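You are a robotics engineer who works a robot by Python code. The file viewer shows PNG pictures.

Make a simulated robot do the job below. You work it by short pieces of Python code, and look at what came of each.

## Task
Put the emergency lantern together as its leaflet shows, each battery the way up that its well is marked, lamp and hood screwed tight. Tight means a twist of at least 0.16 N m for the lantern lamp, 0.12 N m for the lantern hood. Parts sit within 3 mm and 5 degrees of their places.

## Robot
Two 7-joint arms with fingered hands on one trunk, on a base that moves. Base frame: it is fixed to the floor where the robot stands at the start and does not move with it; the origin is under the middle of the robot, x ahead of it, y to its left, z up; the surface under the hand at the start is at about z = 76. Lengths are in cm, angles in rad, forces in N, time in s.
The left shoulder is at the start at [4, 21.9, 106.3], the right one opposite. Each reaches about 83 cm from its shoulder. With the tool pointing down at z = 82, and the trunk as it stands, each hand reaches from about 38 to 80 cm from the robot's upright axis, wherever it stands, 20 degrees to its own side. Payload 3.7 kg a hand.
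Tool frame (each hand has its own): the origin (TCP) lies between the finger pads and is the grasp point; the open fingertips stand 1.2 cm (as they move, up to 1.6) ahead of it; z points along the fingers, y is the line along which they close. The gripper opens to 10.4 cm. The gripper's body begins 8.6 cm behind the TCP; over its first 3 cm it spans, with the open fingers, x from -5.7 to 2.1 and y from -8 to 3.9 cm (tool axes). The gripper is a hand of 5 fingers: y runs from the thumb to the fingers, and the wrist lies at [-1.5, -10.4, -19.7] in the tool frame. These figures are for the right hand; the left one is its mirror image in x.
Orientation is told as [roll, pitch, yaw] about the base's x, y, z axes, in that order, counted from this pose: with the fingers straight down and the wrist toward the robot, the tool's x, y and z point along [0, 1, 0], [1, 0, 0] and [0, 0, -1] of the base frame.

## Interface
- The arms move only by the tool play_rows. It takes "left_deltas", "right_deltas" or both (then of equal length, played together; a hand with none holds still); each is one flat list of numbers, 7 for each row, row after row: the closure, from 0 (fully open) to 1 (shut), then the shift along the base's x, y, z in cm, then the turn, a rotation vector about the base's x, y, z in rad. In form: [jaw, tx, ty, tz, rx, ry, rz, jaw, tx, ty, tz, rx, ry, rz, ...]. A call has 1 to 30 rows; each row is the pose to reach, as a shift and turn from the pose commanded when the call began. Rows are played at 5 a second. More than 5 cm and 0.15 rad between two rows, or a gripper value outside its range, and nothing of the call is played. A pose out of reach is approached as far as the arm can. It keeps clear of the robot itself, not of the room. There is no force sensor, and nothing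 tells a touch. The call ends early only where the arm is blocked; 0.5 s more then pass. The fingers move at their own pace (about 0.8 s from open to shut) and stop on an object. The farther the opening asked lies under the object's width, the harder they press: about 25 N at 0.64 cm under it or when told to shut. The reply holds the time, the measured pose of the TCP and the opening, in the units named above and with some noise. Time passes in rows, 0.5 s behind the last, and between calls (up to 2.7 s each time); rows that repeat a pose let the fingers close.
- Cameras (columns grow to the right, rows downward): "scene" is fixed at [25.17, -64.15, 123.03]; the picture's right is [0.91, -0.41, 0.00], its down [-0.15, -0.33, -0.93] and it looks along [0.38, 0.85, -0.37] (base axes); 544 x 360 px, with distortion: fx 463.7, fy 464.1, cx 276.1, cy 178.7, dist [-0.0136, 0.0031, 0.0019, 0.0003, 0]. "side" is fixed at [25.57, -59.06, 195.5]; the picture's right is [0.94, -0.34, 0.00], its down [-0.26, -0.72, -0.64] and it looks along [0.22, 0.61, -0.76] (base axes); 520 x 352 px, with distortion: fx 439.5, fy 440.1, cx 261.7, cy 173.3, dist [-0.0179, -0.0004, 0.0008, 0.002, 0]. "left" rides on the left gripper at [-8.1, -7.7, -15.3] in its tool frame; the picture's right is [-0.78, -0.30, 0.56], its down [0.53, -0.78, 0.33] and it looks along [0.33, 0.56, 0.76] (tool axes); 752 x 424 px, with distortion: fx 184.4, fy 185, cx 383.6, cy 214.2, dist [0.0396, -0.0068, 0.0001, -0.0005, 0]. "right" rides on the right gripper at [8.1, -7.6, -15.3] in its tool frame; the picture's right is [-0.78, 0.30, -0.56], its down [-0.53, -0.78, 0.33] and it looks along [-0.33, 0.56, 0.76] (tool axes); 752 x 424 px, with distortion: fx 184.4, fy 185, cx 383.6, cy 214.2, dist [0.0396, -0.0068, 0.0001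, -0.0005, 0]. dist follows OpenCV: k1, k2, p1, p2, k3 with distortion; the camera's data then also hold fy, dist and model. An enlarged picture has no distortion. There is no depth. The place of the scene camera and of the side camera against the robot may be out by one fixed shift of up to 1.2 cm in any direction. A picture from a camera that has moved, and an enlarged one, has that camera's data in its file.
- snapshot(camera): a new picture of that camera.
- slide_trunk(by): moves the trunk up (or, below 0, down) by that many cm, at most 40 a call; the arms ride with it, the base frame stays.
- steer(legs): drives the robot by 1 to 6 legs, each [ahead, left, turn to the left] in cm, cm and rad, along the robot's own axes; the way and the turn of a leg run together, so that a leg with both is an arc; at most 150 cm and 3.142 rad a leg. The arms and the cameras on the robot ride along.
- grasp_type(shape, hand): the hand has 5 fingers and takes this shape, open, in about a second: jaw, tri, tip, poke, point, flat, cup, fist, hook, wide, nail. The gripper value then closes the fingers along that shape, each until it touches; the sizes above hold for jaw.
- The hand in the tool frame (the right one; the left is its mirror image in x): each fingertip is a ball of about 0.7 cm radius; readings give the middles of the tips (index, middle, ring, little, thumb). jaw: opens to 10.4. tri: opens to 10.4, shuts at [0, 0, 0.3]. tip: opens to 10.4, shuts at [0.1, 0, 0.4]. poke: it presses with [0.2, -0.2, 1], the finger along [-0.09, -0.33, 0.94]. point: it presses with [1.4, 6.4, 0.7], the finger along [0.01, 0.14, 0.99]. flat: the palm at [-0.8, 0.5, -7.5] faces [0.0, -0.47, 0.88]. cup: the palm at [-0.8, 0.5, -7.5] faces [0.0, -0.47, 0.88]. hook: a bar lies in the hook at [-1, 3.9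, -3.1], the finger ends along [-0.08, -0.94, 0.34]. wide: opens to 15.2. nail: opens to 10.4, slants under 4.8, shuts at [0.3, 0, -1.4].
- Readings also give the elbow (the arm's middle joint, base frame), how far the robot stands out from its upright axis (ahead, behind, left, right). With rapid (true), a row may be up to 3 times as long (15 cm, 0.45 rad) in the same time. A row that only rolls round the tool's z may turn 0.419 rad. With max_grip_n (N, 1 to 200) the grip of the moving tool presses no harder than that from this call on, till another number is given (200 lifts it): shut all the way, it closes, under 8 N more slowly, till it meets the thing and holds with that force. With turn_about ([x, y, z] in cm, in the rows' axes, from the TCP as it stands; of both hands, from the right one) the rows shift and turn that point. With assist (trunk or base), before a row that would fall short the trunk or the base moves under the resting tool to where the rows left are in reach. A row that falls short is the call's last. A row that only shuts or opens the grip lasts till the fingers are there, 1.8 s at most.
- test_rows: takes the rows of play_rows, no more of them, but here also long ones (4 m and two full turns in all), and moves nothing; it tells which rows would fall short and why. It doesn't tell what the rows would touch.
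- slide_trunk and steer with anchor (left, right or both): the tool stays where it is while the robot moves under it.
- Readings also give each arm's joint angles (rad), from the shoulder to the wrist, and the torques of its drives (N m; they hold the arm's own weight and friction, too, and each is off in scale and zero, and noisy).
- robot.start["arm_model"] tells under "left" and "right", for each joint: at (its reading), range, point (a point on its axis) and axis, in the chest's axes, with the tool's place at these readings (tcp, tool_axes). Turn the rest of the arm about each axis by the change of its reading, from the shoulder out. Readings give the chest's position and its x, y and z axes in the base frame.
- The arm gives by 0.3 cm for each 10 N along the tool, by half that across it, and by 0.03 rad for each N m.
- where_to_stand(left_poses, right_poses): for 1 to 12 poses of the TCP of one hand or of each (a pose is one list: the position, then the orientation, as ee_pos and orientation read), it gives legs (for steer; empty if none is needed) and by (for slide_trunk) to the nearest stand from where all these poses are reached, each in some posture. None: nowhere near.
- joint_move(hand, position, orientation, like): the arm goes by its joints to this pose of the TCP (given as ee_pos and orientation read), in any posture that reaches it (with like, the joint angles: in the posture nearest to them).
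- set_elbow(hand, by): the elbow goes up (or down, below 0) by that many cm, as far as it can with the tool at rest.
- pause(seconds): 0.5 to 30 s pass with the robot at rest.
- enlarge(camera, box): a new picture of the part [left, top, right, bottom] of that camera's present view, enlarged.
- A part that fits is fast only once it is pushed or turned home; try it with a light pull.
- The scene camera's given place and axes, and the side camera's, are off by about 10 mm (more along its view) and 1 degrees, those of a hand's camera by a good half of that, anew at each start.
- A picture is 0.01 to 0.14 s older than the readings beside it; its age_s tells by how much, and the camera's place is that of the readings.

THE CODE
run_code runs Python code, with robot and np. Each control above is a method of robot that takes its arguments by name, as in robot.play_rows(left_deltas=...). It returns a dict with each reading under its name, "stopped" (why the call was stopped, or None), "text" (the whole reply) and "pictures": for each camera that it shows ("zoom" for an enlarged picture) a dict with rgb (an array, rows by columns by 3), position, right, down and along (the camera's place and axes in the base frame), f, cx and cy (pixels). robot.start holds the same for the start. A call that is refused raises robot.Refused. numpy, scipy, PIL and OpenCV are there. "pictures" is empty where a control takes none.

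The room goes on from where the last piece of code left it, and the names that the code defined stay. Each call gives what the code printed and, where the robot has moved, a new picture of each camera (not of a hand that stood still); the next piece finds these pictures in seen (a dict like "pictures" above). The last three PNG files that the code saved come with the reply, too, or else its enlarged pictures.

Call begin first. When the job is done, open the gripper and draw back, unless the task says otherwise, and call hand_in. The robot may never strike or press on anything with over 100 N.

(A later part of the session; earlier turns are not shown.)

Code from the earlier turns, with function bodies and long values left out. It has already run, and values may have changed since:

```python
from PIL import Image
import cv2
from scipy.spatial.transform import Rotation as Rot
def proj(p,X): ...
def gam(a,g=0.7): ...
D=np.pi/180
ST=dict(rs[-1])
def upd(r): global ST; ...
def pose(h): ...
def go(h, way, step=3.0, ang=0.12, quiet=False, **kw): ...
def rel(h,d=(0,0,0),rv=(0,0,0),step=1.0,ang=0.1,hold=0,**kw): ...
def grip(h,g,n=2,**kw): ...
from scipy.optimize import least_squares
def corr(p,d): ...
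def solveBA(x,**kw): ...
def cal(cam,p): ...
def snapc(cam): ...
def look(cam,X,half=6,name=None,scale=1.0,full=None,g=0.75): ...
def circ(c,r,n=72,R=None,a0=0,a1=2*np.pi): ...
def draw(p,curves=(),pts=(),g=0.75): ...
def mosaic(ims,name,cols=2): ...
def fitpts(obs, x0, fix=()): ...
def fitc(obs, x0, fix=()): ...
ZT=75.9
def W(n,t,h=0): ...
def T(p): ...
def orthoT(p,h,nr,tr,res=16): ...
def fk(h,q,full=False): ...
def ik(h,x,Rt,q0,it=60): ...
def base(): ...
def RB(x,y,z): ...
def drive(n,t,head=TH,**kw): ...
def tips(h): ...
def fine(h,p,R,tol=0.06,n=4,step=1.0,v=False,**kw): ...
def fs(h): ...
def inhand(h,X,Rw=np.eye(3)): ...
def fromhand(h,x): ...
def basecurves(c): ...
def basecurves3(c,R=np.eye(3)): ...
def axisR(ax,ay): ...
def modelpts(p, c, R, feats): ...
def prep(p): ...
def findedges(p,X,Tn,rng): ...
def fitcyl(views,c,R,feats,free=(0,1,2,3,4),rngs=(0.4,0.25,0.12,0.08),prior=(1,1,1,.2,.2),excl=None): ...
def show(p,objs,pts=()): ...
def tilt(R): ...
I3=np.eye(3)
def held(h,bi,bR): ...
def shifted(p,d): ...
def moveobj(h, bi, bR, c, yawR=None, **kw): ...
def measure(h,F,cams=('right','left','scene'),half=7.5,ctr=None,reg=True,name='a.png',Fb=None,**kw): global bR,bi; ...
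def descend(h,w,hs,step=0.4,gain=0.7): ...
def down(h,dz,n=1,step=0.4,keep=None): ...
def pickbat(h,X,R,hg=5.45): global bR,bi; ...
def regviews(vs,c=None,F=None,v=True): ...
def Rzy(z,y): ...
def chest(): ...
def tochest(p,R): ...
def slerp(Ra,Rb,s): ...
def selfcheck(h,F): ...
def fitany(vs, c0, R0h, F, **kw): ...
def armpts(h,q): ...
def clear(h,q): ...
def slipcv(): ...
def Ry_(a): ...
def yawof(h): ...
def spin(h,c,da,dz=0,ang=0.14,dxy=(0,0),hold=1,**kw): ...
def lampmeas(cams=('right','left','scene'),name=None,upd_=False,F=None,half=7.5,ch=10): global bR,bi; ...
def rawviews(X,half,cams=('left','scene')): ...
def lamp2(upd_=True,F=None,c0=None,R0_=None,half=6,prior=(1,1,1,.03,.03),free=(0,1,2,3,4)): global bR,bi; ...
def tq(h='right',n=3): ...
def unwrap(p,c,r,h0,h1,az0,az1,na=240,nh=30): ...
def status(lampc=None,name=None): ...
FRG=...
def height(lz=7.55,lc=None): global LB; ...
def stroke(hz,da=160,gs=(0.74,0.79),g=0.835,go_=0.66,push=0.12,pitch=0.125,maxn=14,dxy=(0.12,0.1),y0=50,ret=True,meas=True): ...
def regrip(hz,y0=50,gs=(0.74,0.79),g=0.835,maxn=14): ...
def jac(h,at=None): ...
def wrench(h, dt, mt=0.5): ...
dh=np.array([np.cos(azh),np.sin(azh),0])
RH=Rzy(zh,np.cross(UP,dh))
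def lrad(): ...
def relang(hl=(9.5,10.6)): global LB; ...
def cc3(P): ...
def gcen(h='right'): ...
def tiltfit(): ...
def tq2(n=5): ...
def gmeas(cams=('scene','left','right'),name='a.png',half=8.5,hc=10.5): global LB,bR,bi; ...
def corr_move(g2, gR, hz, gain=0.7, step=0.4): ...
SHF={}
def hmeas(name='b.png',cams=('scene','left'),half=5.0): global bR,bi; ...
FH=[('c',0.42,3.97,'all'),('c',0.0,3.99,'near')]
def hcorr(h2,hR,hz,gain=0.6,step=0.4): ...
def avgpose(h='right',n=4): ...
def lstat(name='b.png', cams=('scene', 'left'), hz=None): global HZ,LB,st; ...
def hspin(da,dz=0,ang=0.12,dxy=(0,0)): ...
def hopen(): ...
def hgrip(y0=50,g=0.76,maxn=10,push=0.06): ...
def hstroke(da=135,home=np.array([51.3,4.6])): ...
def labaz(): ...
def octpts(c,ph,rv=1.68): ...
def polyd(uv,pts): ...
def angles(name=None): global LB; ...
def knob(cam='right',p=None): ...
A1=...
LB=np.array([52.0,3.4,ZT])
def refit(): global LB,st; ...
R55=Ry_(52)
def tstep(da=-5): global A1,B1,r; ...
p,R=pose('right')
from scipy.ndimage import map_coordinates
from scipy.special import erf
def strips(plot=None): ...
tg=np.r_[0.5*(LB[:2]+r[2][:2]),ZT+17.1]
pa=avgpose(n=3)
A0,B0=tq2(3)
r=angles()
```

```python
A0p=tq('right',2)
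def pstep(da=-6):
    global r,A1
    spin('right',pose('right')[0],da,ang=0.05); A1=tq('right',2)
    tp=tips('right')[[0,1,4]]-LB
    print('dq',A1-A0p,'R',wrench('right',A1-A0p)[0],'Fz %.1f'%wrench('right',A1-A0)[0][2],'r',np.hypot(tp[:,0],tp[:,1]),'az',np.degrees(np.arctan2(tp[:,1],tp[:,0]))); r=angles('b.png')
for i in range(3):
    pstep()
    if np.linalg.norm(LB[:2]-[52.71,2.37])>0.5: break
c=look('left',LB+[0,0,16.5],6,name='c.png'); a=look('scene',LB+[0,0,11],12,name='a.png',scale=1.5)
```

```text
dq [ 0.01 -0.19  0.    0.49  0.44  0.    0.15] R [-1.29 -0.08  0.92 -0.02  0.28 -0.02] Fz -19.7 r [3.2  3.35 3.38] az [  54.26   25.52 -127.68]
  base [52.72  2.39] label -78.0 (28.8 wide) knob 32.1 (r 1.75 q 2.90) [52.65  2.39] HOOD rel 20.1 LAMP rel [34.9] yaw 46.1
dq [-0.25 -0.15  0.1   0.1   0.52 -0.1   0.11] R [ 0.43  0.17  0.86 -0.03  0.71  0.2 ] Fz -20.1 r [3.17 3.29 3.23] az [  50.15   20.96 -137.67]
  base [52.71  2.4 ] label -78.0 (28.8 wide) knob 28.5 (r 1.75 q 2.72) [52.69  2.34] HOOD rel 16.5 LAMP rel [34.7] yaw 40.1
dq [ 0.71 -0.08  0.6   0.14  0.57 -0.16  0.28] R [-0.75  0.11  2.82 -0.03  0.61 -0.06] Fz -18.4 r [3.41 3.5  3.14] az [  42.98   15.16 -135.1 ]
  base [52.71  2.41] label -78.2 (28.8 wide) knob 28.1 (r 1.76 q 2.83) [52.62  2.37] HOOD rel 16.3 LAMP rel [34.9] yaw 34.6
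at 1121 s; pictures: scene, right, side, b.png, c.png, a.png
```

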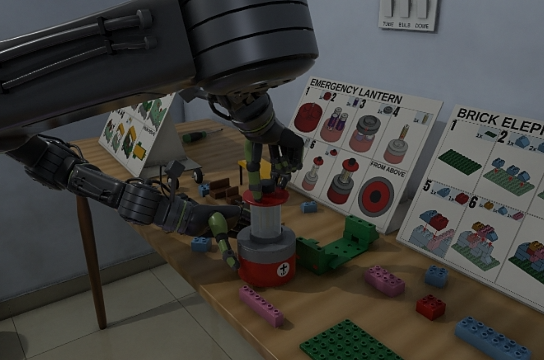

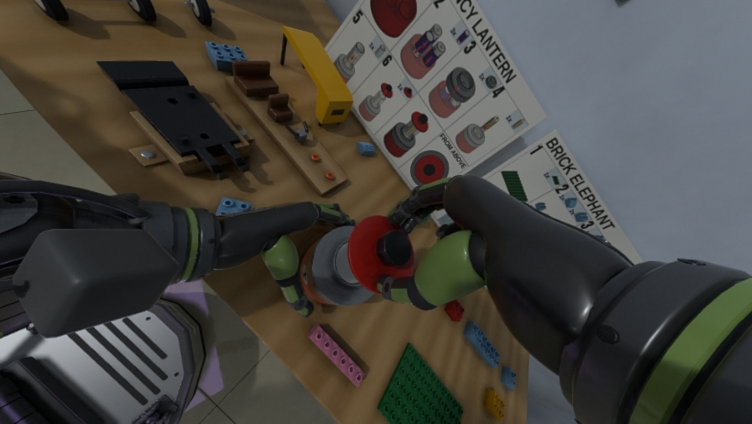

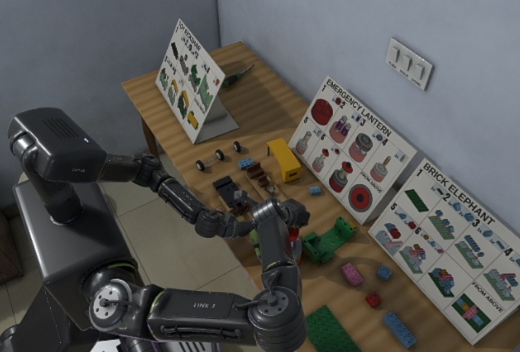

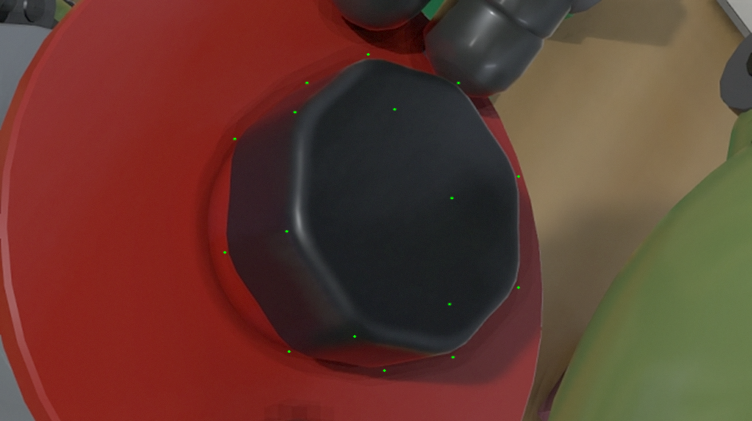

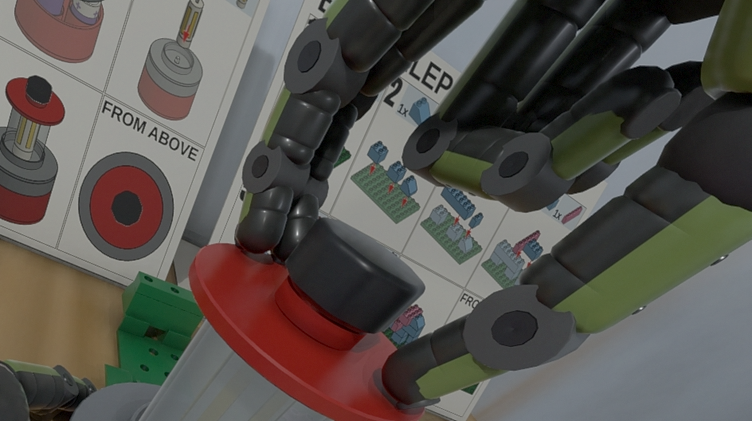

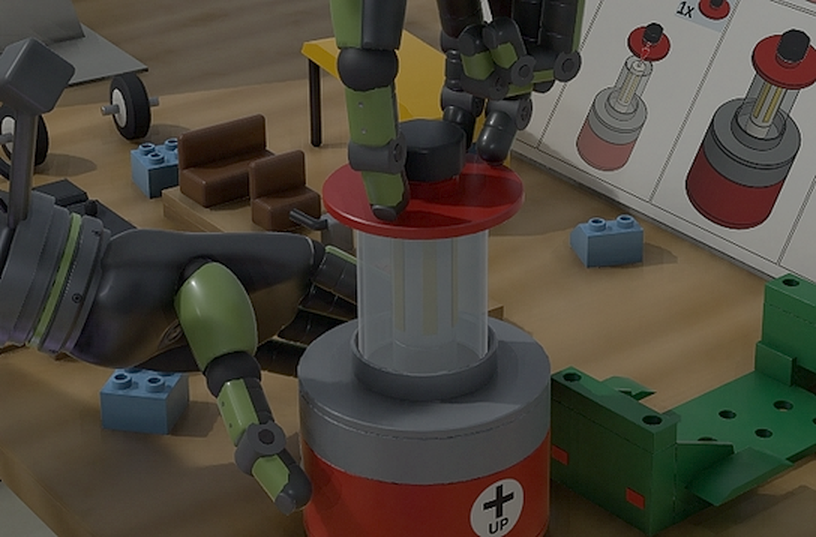

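```python
for i in range(2):
    pstep()
    if np.linalg.norm(LB[:2]-[52.71,2.37])>0.5: break
c=look('left',LB+[0,0,16.5],6,name='c.png'); a=look('scene',LB+[0,0,11],12,name='a.png',scale=1.5)
print(jac('right').round(3))
```

```text
dq [ 0.44 -0.99  0.97  0.31  0.73 -0.42  0.24] R [-0.25  2.61  2.68 -0.33  0.91 -0.05] Fz -18.9 r [3.41 3.58 2.97] az [  38.9    11.03 -149.5 ]
  base [52.7   2.43] label -78.5 (28.8 wide) knob 23.5 (r 1.76 q 2.94) [52.72  2.45] HOOD rel 12.0 LAMP rel [34.9] yaw 28.1
dq [-0.41 -0.05 -0.1   0.47  0.76 -0.27  0.35] R [-1.2   0.35  0.19  0.21  0.51 -0.13] Fz -21.6 r [3.36 3.6  3.  ] az [  32.38    4.81 -152.11]
  base [52.69  2.43] label -78.6 (29.1 wide) knob 24.8 (r 1.75 q 3.08) [52.61  2.35] HOOD rel 13.4 LAMP rel [34.9] yaw 22.5
[[ 0.19  0.15  0.04 -0.4  -0.17  0.05 -0.  ]
 [ 0.04 -0.32  0.29  0.1   0.   -0.21  0.04]
 [ 0.46  0.04  0.36 -0.1  -0.08 -0.04  0.01]
 [ 0.22  0.39  0.82 -0.14  0.15 -0.81  0.56]
 [-0.98  0.09 -0.48  0.34  0.94 -0.07  0.23]
 [-0.   -0.92  0.3   0.93 -0.32 -0.59 -0.8 ]]
at 1125 s; pictures: scene, right, side, b.png, c.png, a.png
```

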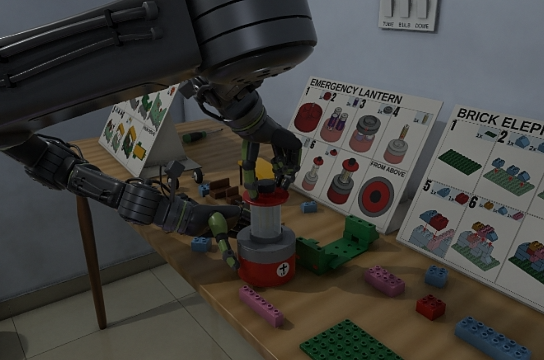

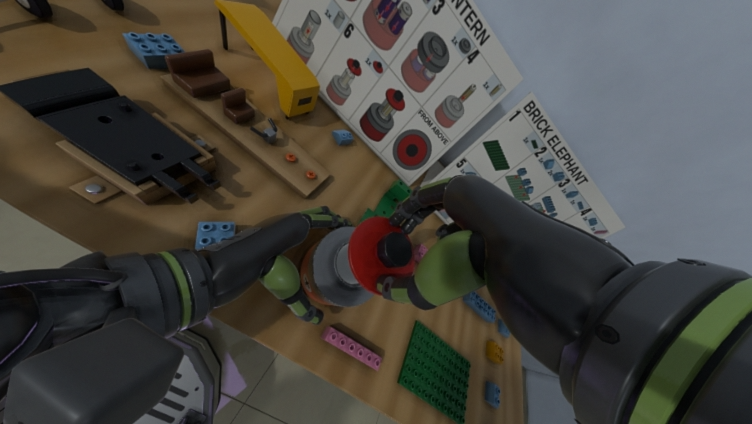

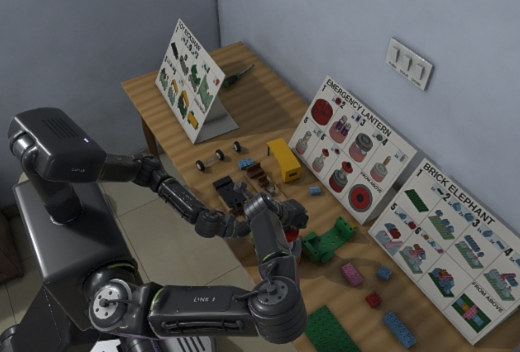

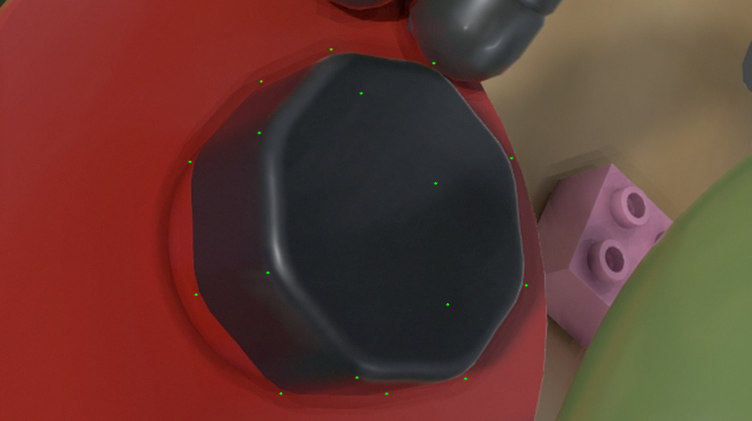

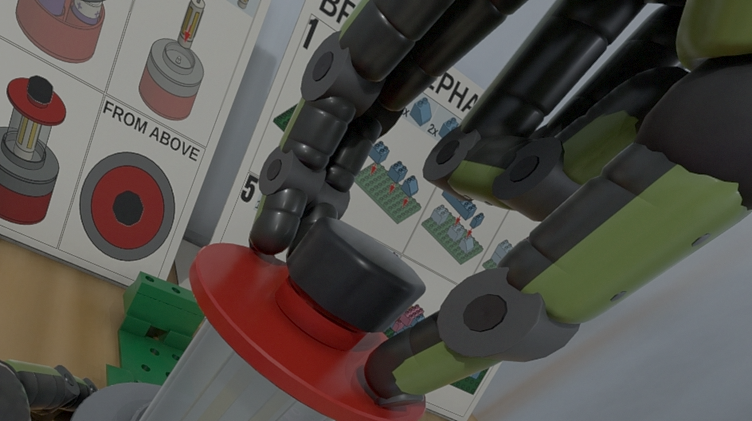

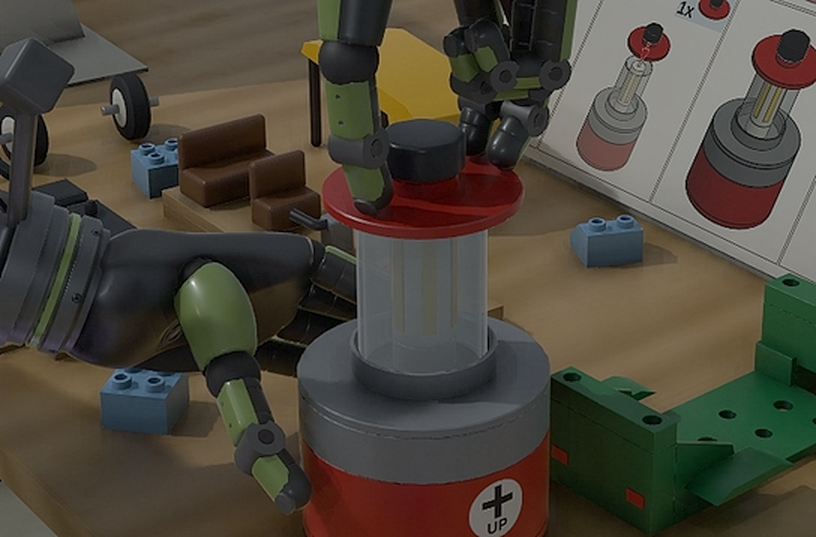

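```python
def spinread(n=3,da=-3):
    out=[]
    for i in range(n):
        spin('right',pose('right')[0],da,ang=0.03,hold=0); out.append(np.array(ST['right_joint torques']))
    return np.array(out)
LD=spinread(4); print(LD); r=angles(); yl=yawof('right')
rel('right',(0,0,1.4),step=0.35,hold=1); r=angles(); print('left cam knob',knob('left')[:4])
spin('right',pose('right')[0],18,ang=0.1); spin('right',pose('right')[0],-6,ang=0.05)
FR=spinread(4); print(FR)
for a_,b_ in zip(LD,FR): print(wrench('right',a_-b_)[0])
print('mean',wrench('right',(LD-FR).mean(0)), (LD-FR).mean(0))
r=angles('b.png')
```

```text
[[ 8.02 -3.12  2.49 -1.95  0.7   0.04  0.1 ]
 [ 8.47 -3.23  1.97 -2.18  0.68  0.28 -0.02]
 [ 8.82 -2.74  3.02 -1.94  0.71  0.15  0.01]
 [ 9.27 -3.13  2.44 -2.2   1.05  0.21 -0.11]]
  base [52.68  2.45] label -79.0 (28.8 wide) knob 22.5 (r 1.76 q 3.23) [52.67  2.52] HOOD rel 11.4 LAMP rel [34.9] yaw 10.1
  base [52.69  2.46] label -79.0 (28.8 wide) knob 22.8 (r 1.75 q 3.26) [52.62  2.38] HOOD rel 11.8 LAMP rel [34.9] yaw 10.0
left cam knob (np.float64(23.015395884699544), array([52.45,  2.46, 90.78]), np.float64(1.7444051544405448), np.float64(1.4072411385492538))
[[15.72 -2.45  8.88 -3.37 -0.91  0.1  -0.11]
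 [16.48 -2.37  8.59 -3.12 -0.9   0.19 -0.08]
 [15.94 -1.99  7.94 -3.19 -0.95  0.25 -0.14]
 [16.03 -2.1   8.64 -3.26 -0.85  0.26 -0.08]]
[  1.13   1.1  -19.01   0.29  -0.02  -0.2 ]
[  3.02   1.85 -19.54  -0.05   0.28  -0.19]
[  1.1    1.92 -15.5    0.01   0.39  -0.21]
[  2.51   1.42 -16.36  -0.08   0.86  -0.01]
mean (array([  1.94,   1.57, -17.6 ,   0.04,   0.38,  -0.15]), array([0.75, 1.23, 0.84, 0.24, 0.18, 0.13])) [-7.4  -0.83 -6.03  1.17  1.69 -0.03  0.1 ]
  base [52.69  2.46] label -79.0 (28.8 wide) knob 22.3 (r 1.76 q 3.22) [52.74  2.37] HOOD rel 11.3 LAMP rel [34.9] yaw 10.1
at 1134 s; pictures: scene, right, side, b.png
```

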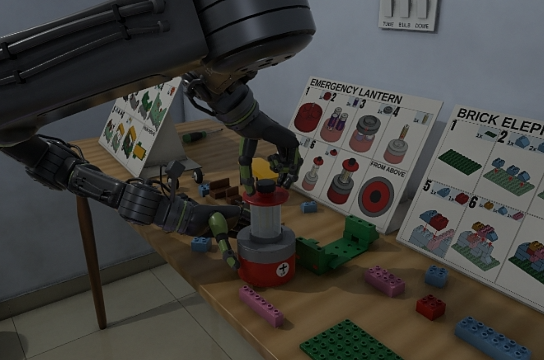

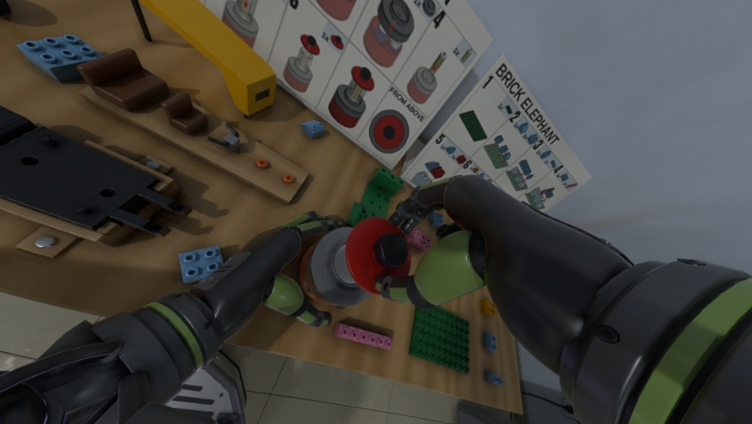

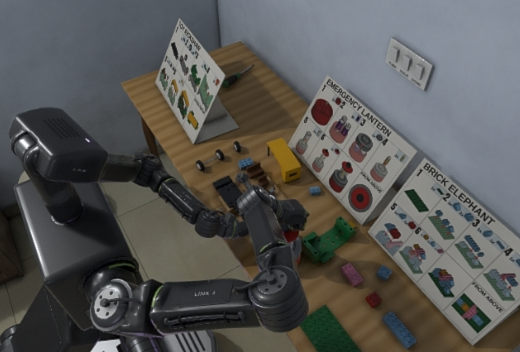

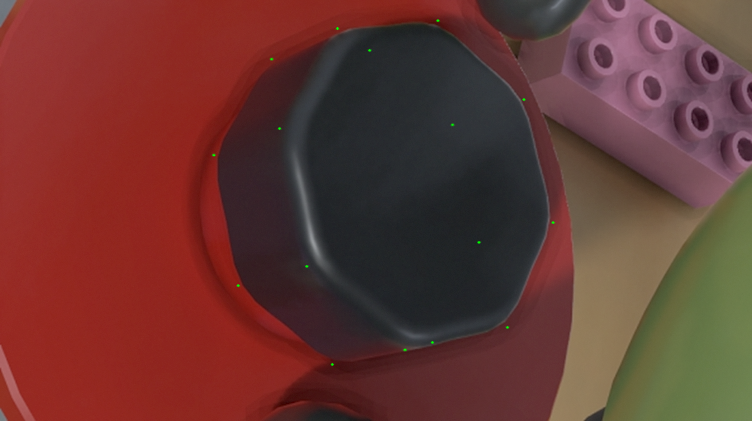

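```python
rel('right',(0,0,0.5)); spin('right',pose('right')[0],55-yawof('right'),ang=0.2)
tg=np.r_[0.5*(LB[:2]+r[2][:2]),ZT+17.1]; R55=Ry_(55)
fine('right',tg,R55,n=2,tol=0.1); pa=avgpose(n=4); print(pa-tg)
rel('right',np.r_[(tg-pa)[:2]*0.8,ZT+16.75-pa[2]],hold=1)
A0,B0=tq2(3)
for i in range(14):
    rel('right',(0,0,-0.18),step=0.18,hold=1); t1=tq('right',1); w,_=wrench('right',t1-A0)
    tp=tips('right')[[0,1,4]]-LB
    print('h %.2f'%(pose('right')[0][2]-ZT),'F',w[:3],'r',np.hypot(tp[:,0],tp[:,1]))
    if w[2]<-33 or np.hypot(tp[:,0],tp[:,1]).max()>3.8: break
r=angles(); A0p=tq('right',2); LBp=LB.copy()
for i in range(3):
    pstep(-7)
    if np.linalg.norm(LB[:2]-LBp[:2])>0.4: break
c=look('left',LB+[0,0,16.5],6,name='c.png'); a=look('scene',LB+[0,0,11],12,name='a.png',scale=1.5)
```

```text
[-0.09 -0.07 -0.27]
h 16.83 F [ 0.81  0.62 -1.25] r [3.4  3.4  3.18]
h 16.65 F [ 1.06 -0.25 -0.77] r [3.33 3.37 3.24]
h 16.60 F [-1.27  0.11 -3.44] r [3.4  3.42 3.17]
h 16.57 F [ 3.53  1.68 -7.65] r [3.43 3.45 3.14]
h 16.55 F [  1.77   2.35 -12.8 ] r [3.61 3.45 3.2 ]
h 16.58 F [  3.35   0.99 -15.46] r [3.56 3.48 2.96]
h 16.54 F [  3.74   2.86 -19.13] r [3.54 3.5  3.01]
h 16.52 F [  5.53   3.8  -22.43] r [3.49 3.43 3.19]
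h 16.47 F [  3.72   2.36 -26.46] r [3.5  3.41 3.19]
h 16.50 F [  6.84   4.34 -31.07] r [3.44 3.49 3.19]
h 16.56 F [  7.67   4.22 -35.92] r [3.44 3.49 3.18]
  base [52.68  2.46] label -79.0 (28.8 wide) knob 23.3 (r 1.75 q 2.95) [52.62  2.52] HOOD rel 12.3 LAMP rel [34.8] yaw 55.0
dq [-0.78 -0.05 -0.53  0.34  0.62 -0.07  0.35] R [-0.52  0.29 -0.99  0.21  0.43 -0.08] Fz -36.4 r [3.43 3.54 3.11] az [  60.66   34.66 -127.28]
  base [52.69  2.48] label -79.2 (28.8 wide) knob 20.3 (r 1.75 q 2.99) [52.76  2.56] HOOD rel 9.5 LAMP rel [34.8] yaw 48.5
dq [-1.18 -0.7  -0.44  0.86  1.19 -0.38  0.4 ] R [-0.62  1.36 -0.71  0.17  1.05  0.18] Fz -36.7 r [3.55 3.36 3.01] az [  53.81   24.69 -136.84]
  base [52.68  2.5 ] label -79.3 (29.1 wide) knob 15.2 (r 1.75 q 3.08) [52.61  2.49] HOOD rel 4.6 LAMP rel [34.7] yaw 41.5
dq [-0.82  0.2   0.4   0.99  1.59 -0.6   0.44] R [-1.65 -0.97  2.35  0.49  1.52  0.4 ] Fz -34.3 r [3.55 3.37 3.11] az [  47.44   18.78 -140.67]
  base [52.67  2.52] label -79.6 (29.1 wide) knob 11.4 (r 1.76 q 3.14) [52.63  2.42] HOOD rel 1.0 LAMP rel [34.8] yaw 34.8
at 1153 s; pictures: scene, right, side, b.png, c.png, a.png
```

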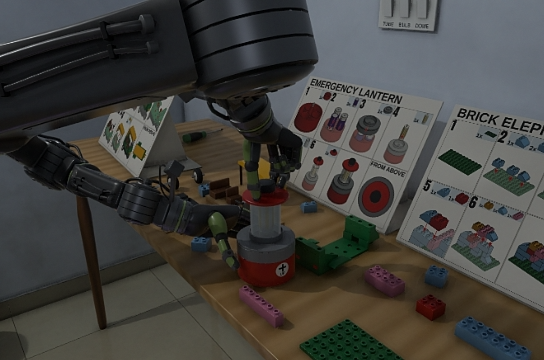

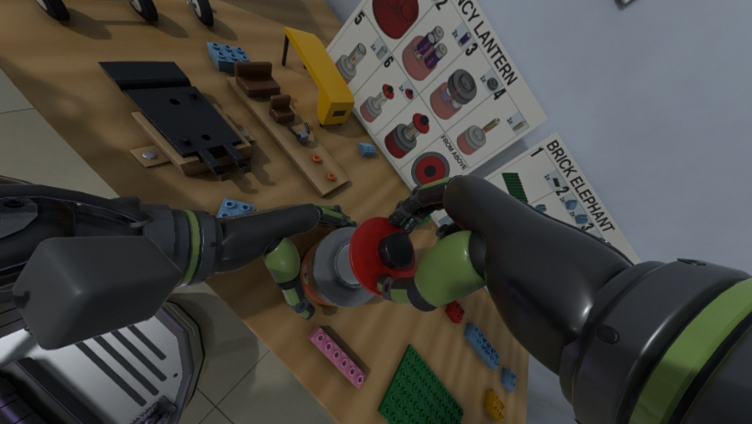

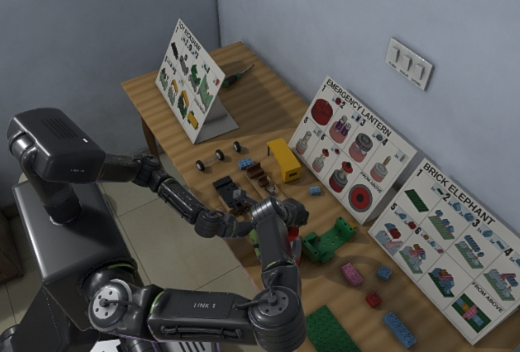

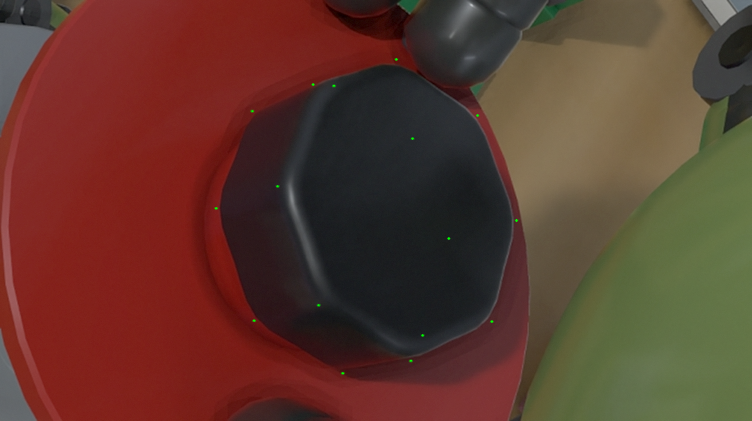

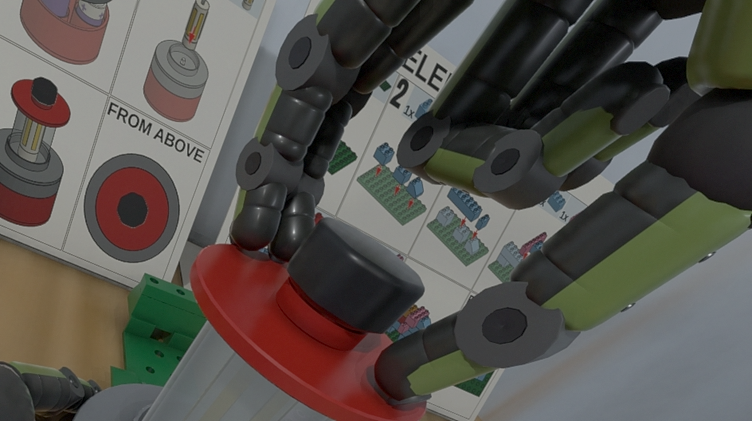

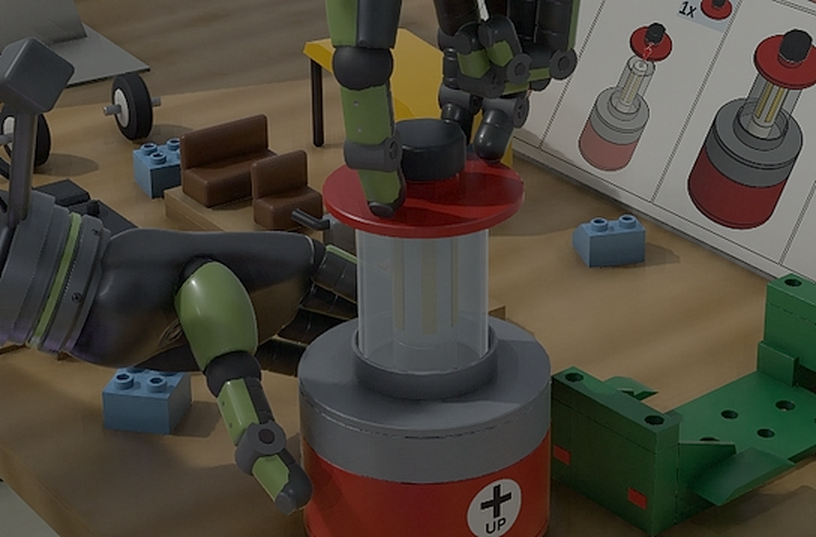

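```python
LD=[]
for i in range(2):
    pstep(-7); LD.append(A1.copy())
    if np.linalg.norm(LB[:2]-LBp[:2])>0.4: break
c=look('left',LB+[0,0,16.5],6,name='c.png'); a=look('scene',LB+[0,0,11],12,name='a.png',scale=1.5)
```

```text
dq [-0.49  1.04 -0.54  0.66  1.26 -0.08 -0.3 ] R [-0.56 -5.09  2.99  0.37  1.69  1.02] Fz -34.4 r [3.35 3.65 3.03] az [  44.11   15.36 -161.76]
  base [52.64  2.58] label -80.7 (28.8 wide) knob 7.7 (r 1.76 q 3.28) [52.47  2.51] HOOD rel 43.4 LAMP rel [35.2] yaw 26.9
dq [ 0.99  3.38 -1.64 -0.28  1.43  0.41 -0.31] R [  0.47 -11.36   5.21   1.08   2.17   1.27] Fz -32.4 r [3.74 3.52 3.11] az [  40.46   12.46 -162.68]
  base [52.65  2.55] label -80.7 (28.8 wide) knob 5.9 (r 1.77 q 3.05) [52.72  2.31] HOOD rel 41.6 LAMP rel [35.] yaw 20.4
at 1157 s; pictures: scene, right, side, b.png, c.png, a.png
```

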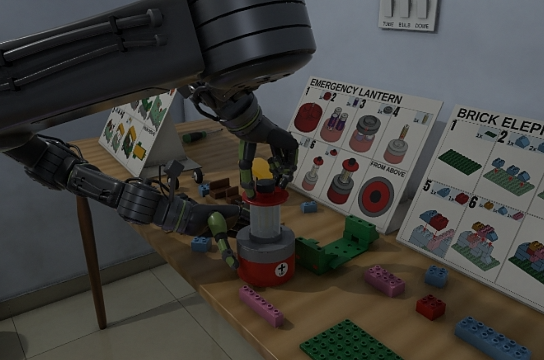

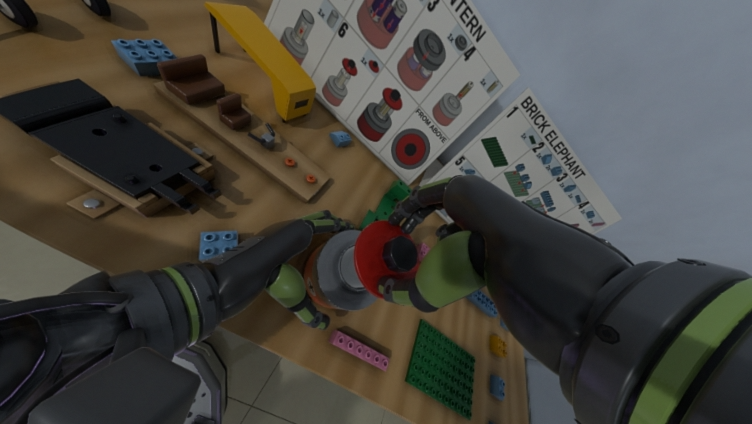

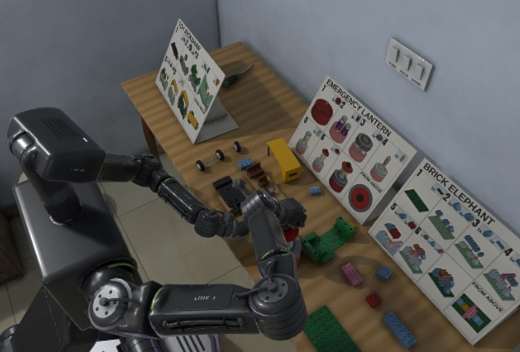

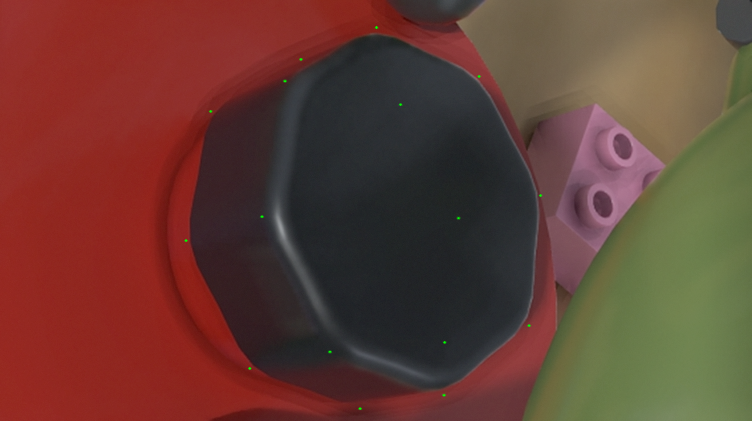

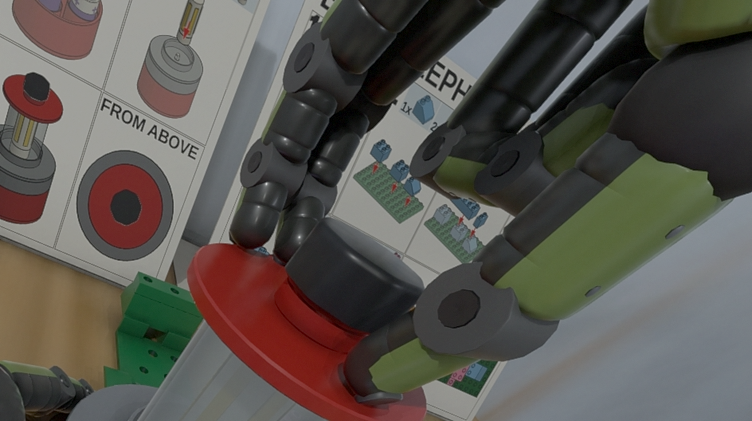

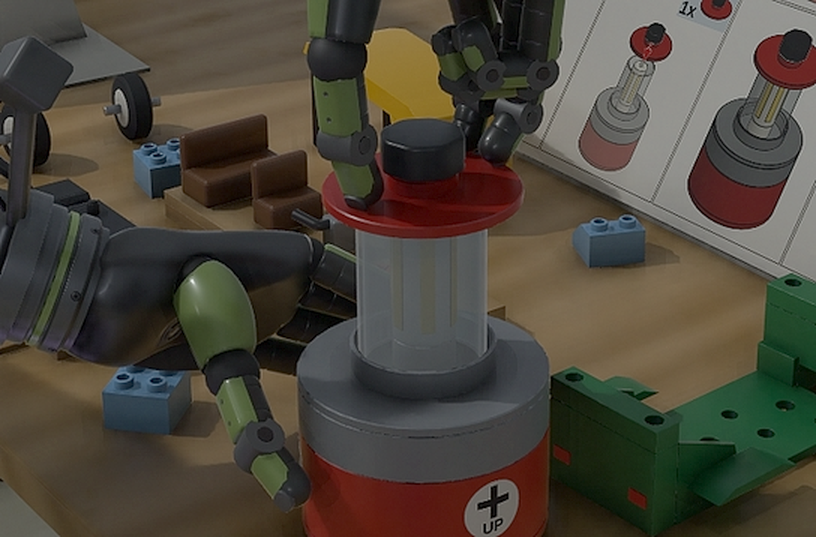

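```python
spin('right',pose('right')[0],2,ang=0.03,hold=0)
rel('right',(0,0,2.2),step=0.3,hold=1)
r=angles(); rel('right',(0,0,2.5),step=1.0); r=angles('b.png'); print(knob('left')[:4])
a=look('scene',LB+[0,0,9],12,name='a.png',scale=1.5)
```

```text
base [52.65  2.56] label -80.7 (28.8 wide) knob 5.8 (r 1.77 q 3.19) [52.7   2.63] HOOD rel 41.5 LAMP rel [34.9] yaw 21.9
  base [52.65  2.57] label -80.7 (28.8 wide) knob 5.9 (r 1.76 q 3.26) [52.57  2.48] HOOD rel 41.6 LAMP rel [34.9] yaw 21.9
(np.float64(7.817540565119683), array([52.67,  2.57, 90.78]), np.float64(1.725599249405616), np.float64(1.7929403159351387))
at 1161 s; pictures: scene, right, side, b.png, a.png
```

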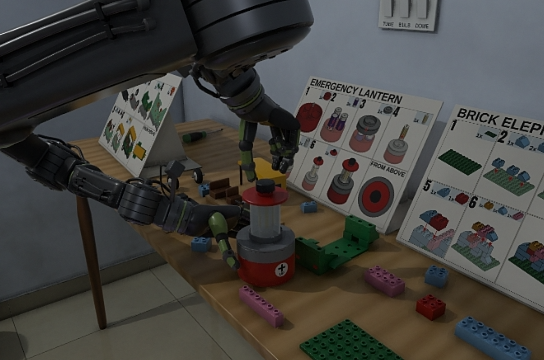

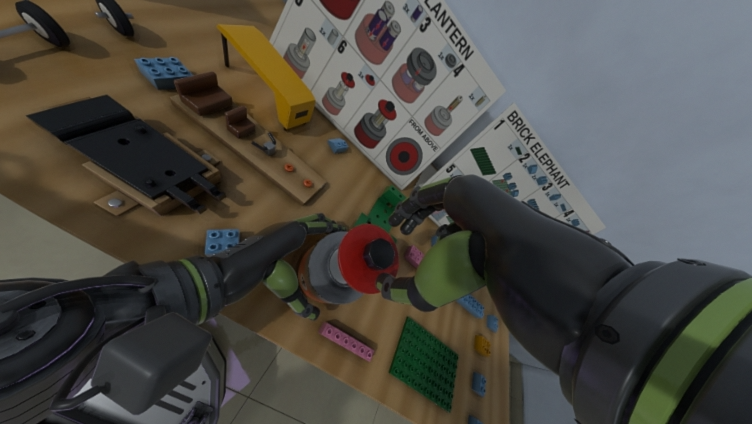

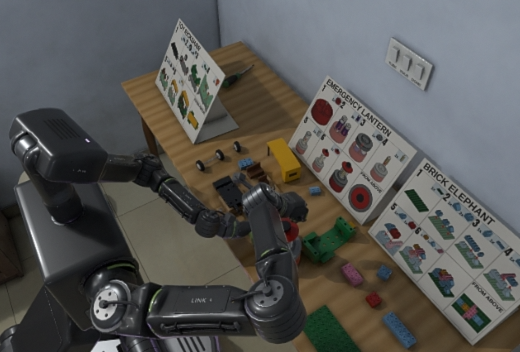

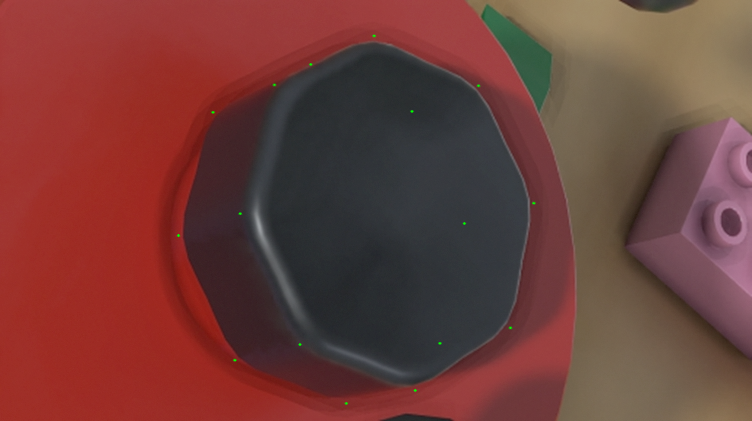

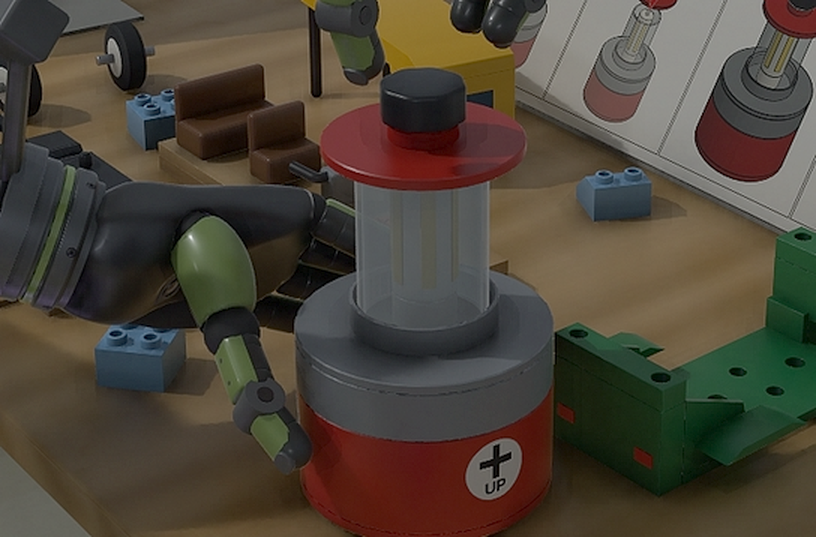

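```python
p,R=pose('right')
go('right',[(p+[0,0,6],R),(W(46,-24,33),Ry_(5))],step=2.0)
grip('left',0.17,n=2)
p,R=pose('left')
go('left',[(p-dh*4+[0,0,1.2],R),(p-dh*6+[0,0,7],R),(p-dh*9+[0,0,16],R)],step=1.5)
r=angles() if False else None
refit()
# candidate level view with the left camera
def Rview(az,pitch,roll):
    z=np.array([np.cos(az*D)*np.cos(pitch*D),np.sin(az*D)*np.cos(pitch*D),-np.sin(pitch*D)]); y=np.array([-np.sin(az*D),np.cos(az*D),0]); x=np.cross(y,z)
    return np.c_[x,y,z]@Rot.from_rotvec([0,0,roll*D]).as_matrix()
print(np.round(Rview(-58,30,0)-RH,2).tolist())
for az_,pt_,rl in [(-40,10,50),(-40,10,-50),(-25,10,50),(-25,15,60)]:
    Rv=Rview(az_,pt_,rl); co=Rv@np.array([-8.1,-7.7,-15.3]); print(az_,pt_,rl,'cam off',co,'thumb',Rv@np.array([0,-7,0.]),'wrist',Rv@np.array([1.5,-10.4,-19.7]))
```

```text
right pos [49.92, -13.86, 108.81] rpy [-0.2  0.3  4.9] w 4.8 q [ 2.42  1.14 -1.96  2.11 -1.64  1.43 -2.08] elb [26.49, -41.49, 122.98]
left pos [46.59, 11.2, 96.09] rpy [-60.1   0.1  32.1] w 12.67 q [ 0.96  0.62 -1.23  2.29  0.18 -1.21  2.3 ] elb [18.92, 47.64, 97.25]
LB [52.64  2.57 75.9 ] (161, 0.9)
[[0.0, -0.0, 0.0], [-0.0, -0.0, 0.0], [0.0, 0.0, 0.0]]
-40 10 50 cam off [-18.8    1.22   1.98] thumb [-3.61 -2.85 -5.28] wrist [-19.61   9.23  -5.37]
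-40 10 -50 cam off [-9.26  9.41 13.59] thumb [-2.18 -4.05  5.28] wrist [-18.97   5.69  10.32]
-25 10 50 cam off [-18.48  -3.69   1.98] thumb [-2.75 -3.68 -5.28] wrist [-21.33   3.84  -5.37]
-25 15 60 cam off [-18.6   -3.31   1.43] thumb [-2.9  -2.51 -5.86] wrist [-21.18   5.57  -4.33]
at 1169 s; pictures: scene, right, left, side, 2470_zoom.png
```

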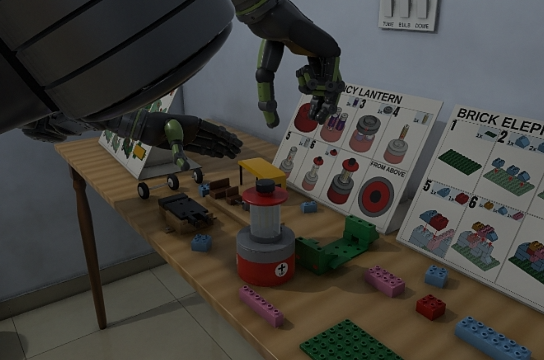

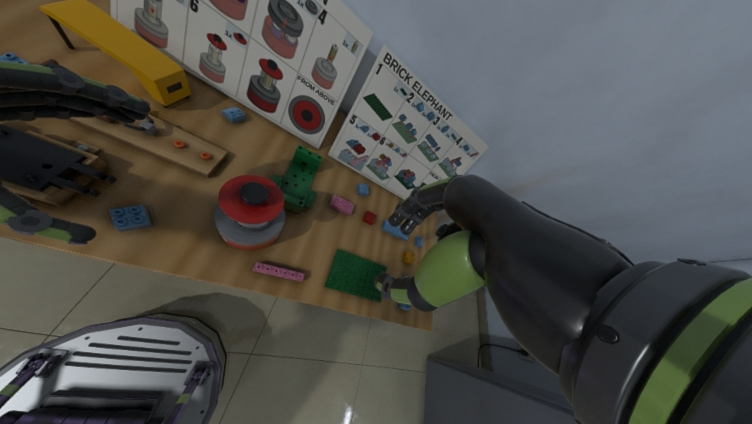

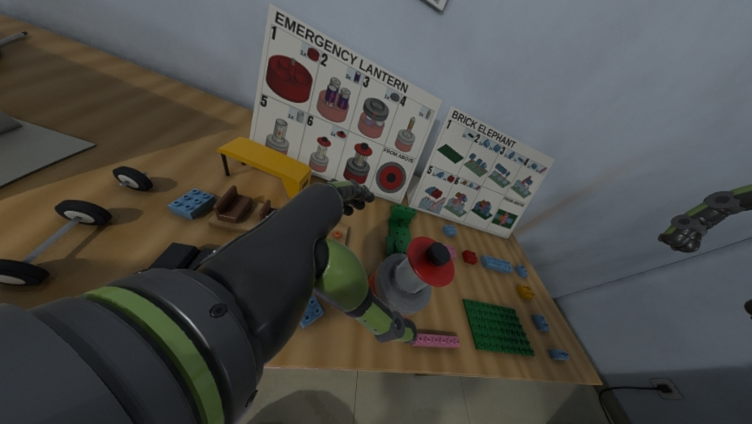

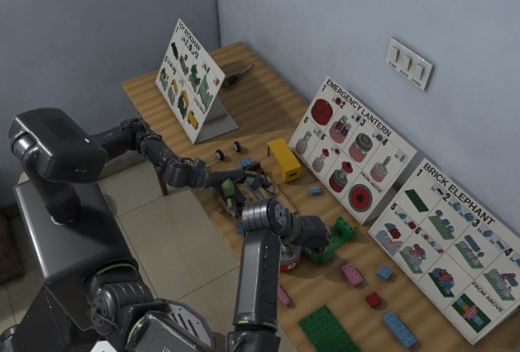

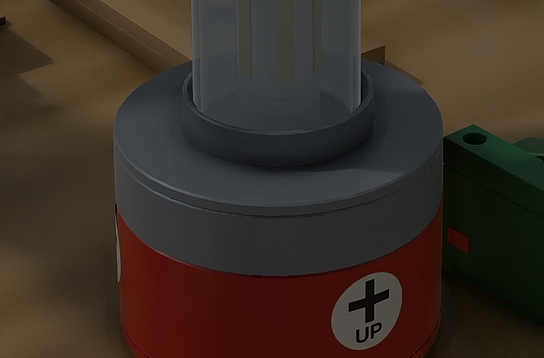

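```python
p,R=pose('left')
go('left',[(np.array([45,22,104.]),R)],step=2.5)
grip('left',0.0,n=2); grip('right',0.0,n=2)
vs=[look(c,LB+[0,0,9],10.5,scale=1.5 if c in('scene','side') else 1.1) for c in ('scene','side','left','right')]
cb,_,qb=fitcyl(vs[:1],LB,I3,FRG,free=(0,1),rngs=(0.3,0.2,0.1,0.05))
vr=regviews([vs[0],vs[3]],c=cb,F=FRG)
h2,hR,qh=fitcyl(vr,cb+[0,0,14.85],I3,FH,rngs=(0.3,0.2,0.1,0.05))
g2,gR,qg=fitcyl(vr,cb+[0,0,7.26],I3,[('s',1.5,6.0,2.63)],free=(0,1,3,4),rngs=(0.2,0.1,0.05))
print('base',cb,qb,'hood',h2-cb,np.round(hR[:,2]*1000),qh,'globe',g2-cb,np.round(gR[:,2]*1000),qg)
mosaic([gam(v['rgb']) for v in vs],'a.png')
r=upd(robot.steer(legs=[[-12.,0.,0.]])); print(r['stopped'])
s0=robot.start['pictures']; 
rows=[]
for cam in ('scene','side'):
    n_=robot.snapshot(camera=cam)['pictures'][cam]['rgb']; o_=s0[cam]['rgb']
    row=np.hstack([gam(o_),gam(n_)]); rows.append(cv2.resize(row,(1800,int(1800*row.shape[0]/row.shape[1])),interpolation=cv2.INTER_CUBIC))
Image.fromarray(np.vstack(rows)).save('b.png')
```

```text
left pos [45.15, 22.19, 104.06] rpy [-60.1   0.1  32.1] w 12.67 q [ 1.14  1.03 -1.06  2.38  0.66 -1.    2.17] elb [11.35, 55.42, 105.55]
  reg scene [0. 0. 0.] (161, 0.86)
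  reg right [-0.22 -0.09  0.  ] (159, 0.75)
base [52.68  2.63 75.9 ] (161, 0.86) hood [ 0.02  0.   14.87] [ -20.   -9. 1000.] (136, 0.83) globe [-0.14 -0.22  7.26] [ -14.  -23. 1000.] (28, 1.0)
None
at 1181 s; pictures: scene, right, left, side, a.png, b.png
```

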